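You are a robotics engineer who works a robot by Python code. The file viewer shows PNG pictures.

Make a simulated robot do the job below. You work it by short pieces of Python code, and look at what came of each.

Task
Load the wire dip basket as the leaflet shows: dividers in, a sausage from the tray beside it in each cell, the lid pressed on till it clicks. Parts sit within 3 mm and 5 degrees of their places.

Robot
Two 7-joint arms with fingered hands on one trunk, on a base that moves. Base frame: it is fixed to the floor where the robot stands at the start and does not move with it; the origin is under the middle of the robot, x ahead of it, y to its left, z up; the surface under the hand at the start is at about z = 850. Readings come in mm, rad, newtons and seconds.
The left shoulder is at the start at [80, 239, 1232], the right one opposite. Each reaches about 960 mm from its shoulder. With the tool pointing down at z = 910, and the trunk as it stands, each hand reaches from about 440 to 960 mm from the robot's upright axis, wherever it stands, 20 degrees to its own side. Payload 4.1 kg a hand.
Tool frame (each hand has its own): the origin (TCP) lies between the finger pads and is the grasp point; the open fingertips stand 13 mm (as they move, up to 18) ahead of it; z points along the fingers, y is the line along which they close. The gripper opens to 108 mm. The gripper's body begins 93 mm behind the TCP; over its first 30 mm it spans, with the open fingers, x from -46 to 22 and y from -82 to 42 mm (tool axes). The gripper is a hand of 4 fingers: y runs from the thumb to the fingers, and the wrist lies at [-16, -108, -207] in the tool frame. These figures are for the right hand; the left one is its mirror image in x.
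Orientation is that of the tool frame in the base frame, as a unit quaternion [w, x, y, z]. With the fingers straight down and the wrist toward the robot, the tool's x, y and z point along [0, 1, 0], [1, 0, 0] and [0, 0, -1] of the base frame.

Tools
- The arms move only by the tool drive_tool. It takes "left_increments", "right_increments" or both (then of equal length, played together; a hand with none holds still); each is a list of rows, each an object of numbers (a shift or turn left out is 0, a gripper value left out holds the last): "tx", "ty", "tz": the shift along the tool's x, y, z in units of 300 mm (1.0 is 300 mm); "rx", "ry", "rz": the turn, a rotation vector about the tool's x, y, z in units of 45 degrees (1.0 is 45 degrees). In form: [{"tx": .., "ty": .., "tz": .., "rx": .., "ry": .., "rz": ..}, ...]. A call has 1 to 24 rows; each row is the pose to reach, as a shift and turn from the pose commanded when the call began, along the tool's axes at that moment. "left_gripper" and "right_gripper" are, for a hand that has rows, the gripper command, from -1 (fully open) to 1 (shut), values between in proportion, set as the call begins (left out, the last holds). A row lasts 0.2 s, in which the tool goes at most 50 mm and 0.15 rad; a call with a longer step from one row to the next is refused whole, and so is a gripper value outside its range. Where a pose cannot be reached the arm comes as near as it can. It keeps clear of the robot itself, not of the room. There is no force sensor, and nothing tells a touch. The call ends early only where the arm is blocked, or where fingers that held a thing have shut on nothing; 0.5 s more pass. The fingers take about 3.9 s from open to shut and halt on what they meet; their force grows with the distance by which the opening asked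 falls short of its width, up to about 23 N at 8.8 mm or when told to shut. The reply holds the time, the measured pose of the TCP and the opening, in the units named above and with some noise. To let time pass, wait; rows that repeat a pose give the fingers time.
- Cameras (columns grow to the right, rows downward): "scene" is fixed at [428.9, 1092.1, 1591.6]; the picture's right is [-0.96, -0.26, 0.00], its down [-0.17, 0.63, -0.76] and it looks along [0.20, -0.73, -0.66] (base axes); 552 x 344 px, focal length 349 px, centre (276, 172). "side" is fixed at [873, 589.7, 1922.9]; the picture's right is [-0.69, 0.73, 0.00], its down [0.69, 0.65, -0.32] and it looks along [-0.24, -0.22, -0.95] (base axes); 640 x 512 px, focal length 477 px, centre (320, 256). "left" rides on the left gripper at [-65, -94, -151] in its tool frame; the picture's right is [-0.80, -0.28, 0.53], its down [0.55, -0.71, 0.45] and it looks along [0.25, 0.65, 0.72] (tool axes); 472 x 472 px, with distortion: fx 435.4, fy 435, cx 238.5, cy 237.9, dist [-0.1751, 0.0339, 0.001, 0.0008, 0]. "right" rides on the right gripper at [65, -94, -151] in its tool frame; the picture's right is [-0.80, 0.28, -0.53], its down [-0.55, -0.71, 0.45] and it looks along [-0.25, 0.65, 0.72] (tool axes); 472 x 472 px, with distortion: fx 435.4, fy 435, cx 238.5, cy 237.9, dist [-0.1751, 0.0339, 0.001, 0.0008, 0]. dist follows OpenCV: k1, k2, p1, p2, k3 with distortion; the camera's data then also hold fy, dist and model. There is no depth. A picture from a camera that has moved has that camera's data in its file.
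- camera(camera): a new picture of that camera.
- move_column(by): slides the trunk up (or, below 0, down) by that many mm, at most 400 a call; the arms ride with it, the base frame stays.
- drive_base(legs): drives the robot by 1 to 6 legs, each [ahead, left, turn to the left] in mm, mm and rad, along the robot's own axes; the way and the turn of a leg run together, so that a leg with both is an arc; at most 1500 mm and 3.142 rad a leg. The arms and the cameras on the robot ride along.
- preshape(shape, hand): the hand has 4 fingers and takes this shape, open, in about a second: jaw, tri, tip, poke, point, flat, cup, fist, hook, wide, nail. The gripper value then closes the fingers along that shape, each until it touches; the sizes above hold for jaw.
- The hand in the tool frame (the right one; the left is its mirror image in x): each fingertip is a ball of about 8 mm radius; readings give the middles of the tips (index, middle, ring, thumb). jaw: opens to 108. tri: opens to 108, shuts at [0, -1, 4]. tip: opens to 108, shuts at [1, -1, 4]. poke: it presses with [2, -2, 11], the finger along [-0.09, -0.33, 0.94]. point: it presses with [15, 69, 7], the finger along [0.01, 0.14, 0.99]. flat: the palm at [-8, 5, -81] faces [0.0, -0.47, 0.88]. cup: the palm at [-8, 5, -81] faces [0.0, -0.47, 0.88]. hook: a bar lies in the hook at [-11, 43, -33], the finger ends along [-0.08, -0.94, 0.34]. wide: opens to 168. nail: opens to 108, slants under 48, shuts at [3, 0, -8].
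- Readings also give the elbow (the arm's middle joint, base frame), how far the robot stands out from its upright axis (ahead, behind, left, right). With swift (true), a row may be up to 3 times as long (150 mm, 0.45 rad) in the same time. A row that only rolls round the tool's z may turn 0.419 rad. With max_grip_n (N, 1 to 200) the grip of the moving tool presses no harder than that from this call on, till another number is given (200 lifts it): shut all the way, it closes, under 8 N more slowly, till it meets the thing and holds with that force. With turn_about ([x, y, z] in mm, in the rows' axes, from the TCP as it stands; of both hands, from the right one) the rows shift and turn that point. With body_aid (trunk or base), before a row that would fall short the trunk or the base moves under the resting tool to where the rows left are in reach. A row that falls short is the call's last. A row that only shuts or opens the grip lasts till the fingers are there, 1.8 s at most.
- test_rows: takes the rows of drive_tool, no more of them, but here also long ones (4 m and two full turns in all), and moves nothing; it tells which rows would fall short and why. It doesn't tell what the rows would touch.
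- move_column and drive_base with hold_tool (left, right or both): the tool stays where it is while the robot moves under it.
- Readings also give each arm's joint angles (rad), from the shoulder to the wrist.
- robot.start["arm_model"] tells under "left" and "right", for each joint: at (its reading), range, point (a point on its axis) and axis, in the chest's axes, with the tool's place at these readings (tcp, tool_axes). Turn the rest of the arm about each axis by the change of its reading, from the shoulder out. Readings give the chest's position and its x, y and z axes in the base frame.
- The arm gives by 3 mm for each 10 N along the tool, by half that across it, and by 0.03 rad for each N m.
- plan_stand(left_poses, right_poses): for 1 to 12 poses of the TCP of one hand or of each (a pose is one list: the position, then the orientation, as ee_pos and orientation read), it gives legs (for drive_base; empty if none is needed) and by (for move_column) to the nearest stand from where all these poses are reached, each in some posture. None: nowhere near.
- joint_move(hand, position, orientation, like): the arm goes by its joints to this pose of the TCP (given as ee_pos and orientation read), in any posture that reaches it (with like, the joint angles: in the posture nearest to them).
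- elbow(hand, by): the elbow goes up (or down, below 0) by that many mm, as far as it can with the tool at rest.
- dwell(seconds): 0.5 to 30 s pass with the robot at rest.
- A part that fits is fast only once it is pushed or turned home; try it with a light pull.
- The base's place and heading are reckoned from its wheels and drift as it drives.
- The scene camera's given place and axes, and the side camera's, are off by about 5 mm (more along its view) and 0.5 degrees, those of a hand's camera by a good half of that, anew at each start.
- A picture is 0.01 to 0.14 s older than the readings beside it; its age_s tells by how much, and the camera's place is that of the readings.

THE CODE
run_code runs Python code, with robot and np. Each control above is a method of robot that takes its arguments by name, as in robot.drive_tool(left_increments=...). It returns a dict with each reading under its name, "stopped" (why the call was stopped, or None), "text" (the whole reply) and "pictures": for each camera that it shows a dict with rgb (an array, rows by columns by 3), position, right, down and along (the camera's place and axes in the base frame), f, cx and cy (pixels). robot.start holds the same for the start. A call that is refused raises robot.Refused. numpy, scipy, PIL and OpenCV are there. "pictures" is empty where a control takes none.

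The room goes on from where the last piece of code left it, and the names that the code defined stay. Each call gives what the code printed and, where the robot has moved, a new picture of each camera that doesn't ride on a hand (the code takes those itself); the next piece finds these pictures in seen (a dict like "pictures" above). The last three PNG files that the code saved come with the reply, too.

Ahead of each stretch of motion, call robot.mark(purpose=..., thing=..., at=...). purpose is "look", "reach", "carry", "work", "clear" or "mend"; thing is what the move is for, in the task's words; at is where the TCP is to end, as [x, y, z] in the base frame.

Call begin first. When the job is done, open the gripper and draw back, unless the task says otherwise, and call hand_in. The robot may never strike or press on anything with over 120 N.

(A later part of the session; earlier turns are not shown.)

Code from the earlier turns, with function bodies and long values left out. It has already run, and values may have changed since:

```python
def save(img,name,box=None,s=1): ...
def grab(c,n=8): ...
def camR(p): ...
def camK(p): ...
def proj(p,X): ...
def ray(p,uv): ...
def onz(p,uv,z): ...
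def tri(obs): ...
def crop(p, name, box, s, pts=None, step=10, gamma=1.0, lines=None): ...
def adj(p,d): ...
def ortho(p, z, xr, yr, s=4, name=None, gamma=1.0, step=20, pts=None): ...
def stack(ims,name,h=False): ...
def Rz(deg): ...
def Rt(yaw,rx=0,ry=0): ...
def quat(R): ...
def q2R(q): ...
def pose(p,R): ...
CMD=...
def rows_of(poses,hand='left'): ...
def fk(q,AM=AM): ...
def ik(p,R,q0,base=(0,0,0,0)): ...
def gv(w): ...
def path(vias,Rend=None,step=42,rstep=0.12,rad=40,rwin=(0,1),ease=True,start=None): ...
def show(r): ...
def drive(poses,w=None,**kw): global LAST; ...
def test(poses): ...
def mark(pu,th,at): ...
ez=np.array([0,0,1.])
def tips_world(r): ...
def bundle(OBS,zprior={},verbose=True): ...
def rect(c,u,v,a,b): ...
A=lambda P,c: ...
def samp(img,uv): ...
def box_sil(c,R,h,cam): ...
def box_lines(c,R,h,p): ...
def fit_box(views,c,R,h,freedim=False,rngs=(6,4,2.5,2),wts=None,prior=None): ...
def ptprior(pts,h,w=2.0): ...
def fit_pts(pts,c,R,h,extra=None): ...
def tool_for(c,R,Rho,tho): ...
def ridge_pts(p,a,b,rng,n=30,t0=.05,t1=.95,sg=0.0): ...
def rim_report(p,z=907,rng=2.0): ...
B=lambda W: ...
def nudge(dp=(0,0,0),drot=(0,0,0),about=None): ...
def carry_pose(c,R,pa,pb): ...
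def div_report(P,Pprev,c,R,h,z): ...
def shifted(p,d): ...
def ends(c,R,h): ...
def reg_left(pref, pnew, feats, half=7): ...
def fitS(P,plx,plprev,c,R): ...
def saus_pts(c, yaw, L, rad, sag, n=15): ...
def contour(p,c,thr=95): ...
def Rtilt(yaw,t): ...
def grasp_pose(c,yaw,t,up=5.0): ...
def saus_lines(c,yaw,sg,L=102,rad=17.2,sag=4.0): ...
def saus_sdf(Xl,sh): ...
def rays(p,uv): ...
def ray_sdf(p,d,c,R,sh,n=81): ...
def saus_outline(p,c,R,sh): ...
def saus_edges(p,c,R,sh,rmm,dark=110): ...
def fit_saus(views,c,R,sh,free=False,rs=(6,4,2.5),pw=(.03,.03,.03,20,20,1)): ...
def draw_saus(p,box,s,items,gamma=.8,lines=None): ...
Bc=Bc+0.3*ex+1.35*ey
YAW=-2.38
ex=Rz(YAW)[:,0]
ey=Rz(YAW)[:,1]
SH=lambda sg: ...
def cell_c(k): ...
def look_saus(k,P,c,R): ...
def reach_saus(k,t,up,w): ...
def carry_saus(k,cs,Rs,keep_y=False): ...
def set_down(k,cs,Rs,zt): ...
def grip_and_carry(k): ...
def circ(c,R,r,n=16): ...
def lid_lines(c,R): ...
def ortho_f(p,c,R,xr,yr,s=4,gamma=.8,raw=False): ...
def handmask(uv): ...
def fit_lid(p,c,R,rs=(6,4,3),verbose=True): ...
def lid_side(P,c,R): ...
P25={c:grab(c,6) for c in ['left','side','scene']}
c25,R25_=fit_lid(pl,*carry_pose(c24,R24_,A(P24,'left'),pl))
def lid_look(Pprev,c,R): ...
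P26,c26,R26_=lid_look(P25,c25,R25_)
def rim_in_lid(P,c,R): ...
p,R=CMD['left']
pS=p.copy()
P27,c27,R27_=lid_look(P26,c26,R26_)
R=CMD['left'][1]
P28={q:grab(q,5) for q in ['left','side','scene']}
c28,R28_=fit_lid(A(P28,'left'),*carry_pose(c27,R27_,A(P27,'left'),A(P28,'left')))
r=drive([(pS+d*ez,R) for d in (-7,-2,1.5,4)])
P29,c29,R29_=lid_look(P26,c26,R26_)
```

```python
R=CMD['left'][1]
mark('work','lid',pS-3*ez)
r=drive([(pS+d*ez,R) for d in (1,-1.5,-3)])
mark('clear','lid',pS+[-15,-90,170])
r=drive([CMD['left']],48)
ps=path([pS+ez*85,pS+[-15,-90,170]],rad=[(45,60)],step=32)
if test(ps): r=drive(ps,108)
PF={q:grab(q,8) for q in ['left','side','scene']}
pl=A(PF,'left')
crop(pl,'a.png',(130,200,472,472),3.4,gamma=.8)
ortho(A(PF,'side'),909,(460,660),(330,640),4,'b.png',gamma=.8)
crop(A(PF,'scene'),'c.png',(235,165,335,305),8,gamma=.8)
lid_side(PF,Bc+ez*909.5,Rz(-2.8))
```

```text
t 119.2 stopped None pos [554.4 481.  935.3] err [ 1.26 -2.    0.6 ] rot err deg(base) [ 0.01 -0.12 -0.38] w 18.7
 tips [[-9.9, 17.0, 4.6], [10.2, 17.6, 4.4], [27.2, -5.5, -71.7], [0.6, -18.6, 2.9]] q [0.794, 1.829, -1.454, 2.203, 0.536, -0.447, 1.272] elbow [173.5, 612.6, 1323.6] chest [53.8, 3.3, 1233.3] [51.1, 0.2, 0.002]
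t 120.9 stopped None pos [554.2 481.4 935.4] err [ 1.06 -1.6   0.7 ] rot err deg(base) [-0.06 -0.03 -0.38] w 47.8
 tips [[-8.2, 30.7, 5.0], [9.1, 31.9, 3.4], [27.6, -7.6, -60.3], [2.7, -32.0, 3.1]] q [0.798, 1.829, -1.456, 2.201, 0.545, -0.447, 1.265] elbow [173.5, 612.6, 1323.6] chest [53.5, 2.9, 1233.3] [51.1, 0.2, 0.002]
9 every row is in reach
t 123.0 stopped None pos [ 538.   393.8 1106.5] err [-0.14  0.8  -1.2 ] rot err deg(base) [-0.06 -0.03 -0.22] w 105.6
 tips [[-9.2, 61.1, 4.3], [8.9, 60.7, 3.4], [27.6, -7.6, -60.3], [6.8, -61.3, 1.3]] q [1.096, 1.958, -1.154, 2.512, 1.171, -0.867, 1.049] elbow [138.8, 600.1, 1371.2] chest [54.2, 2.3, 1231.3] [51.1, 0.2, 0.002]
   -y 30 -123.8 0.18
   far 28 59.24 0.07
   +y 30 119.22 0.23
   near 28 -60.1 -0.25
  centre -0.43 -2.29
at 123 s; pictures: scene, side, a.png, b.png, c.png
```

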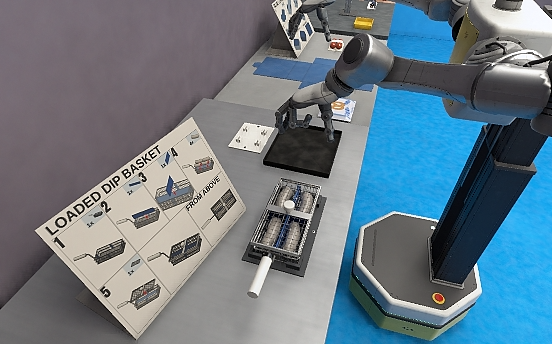

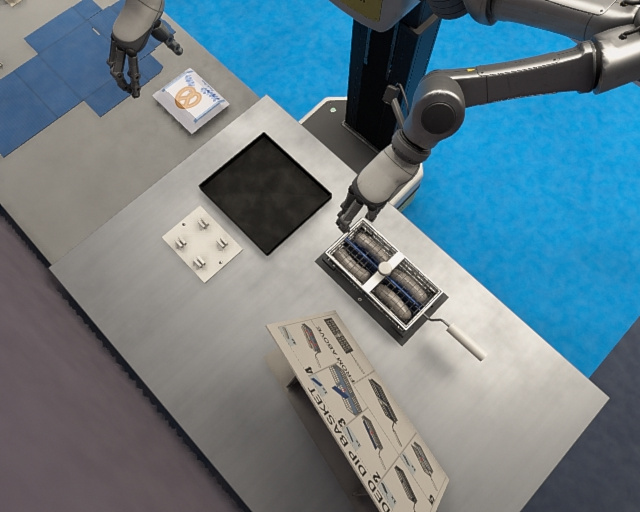

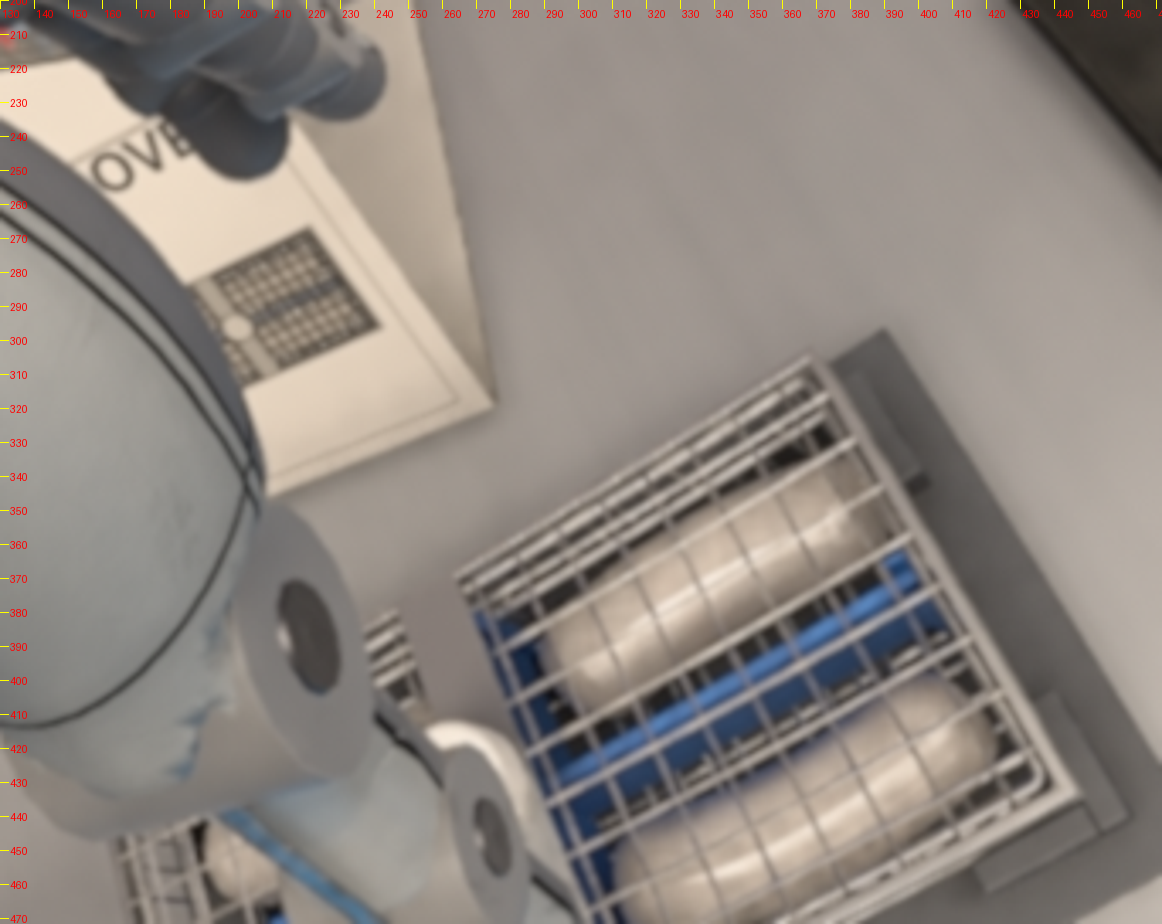

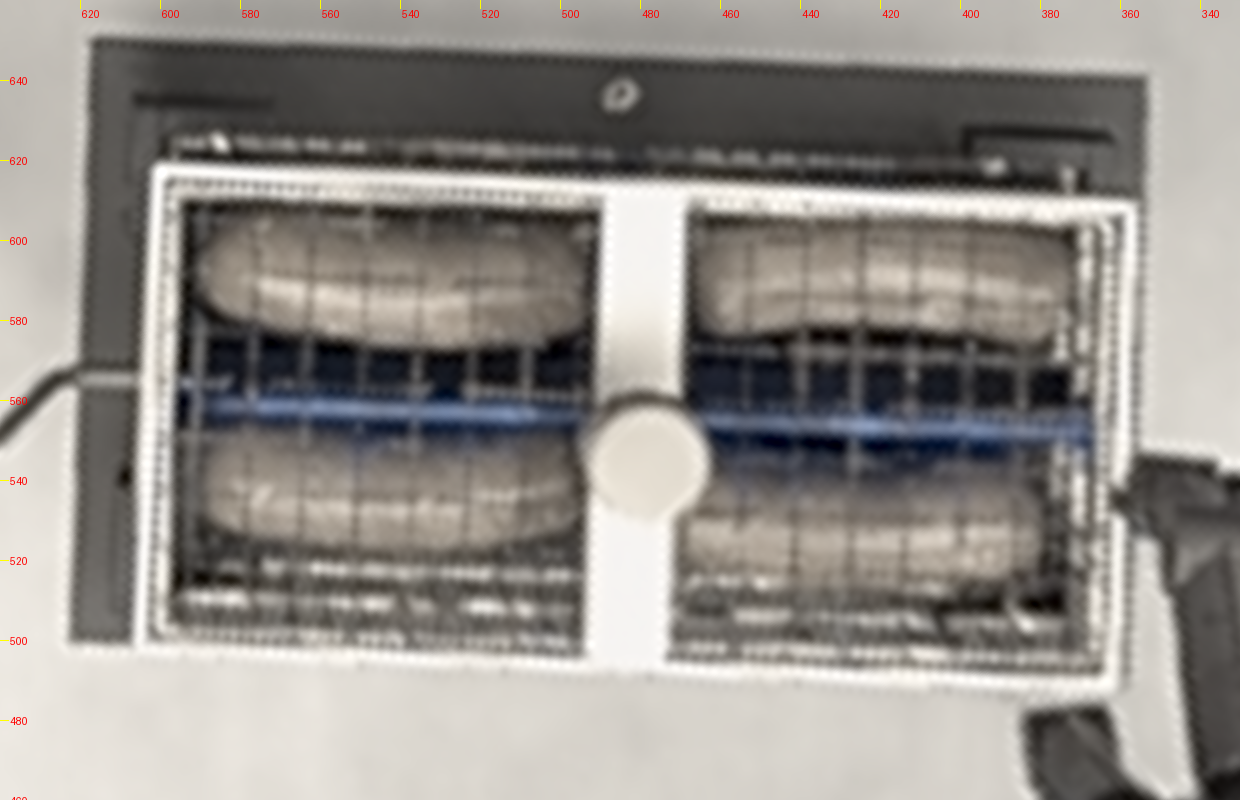

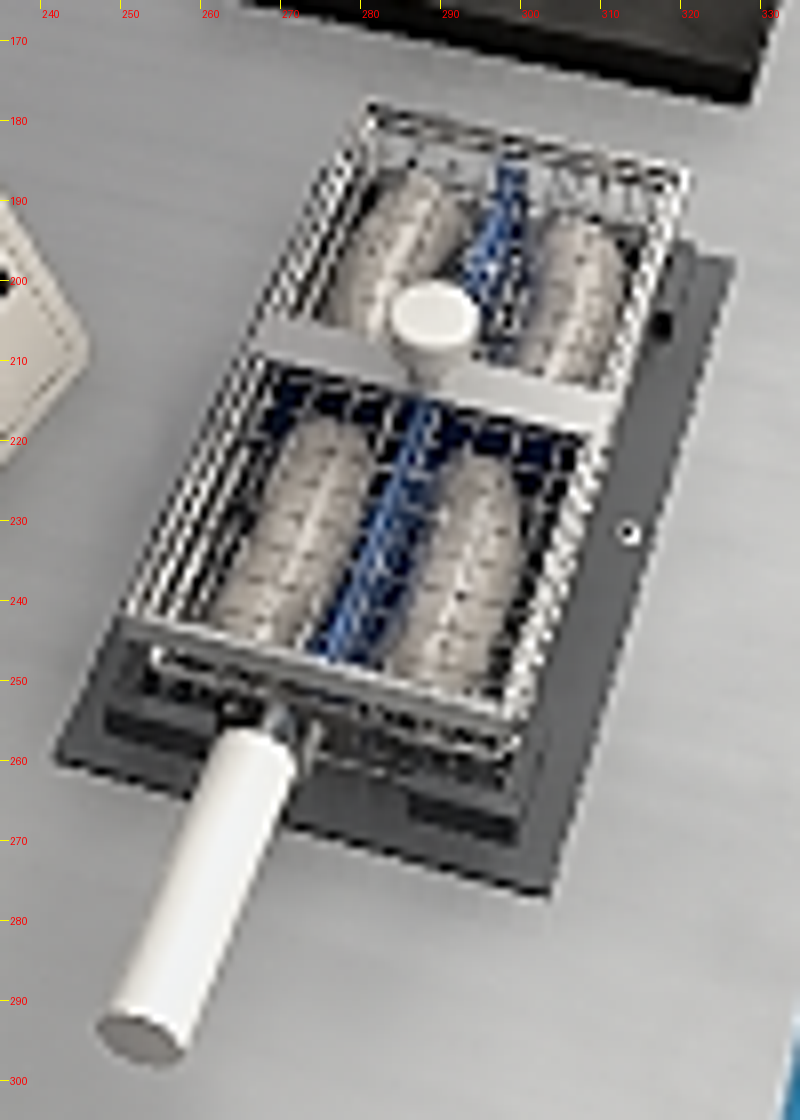

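Request:
hand_in()

```text
Handed in.
```

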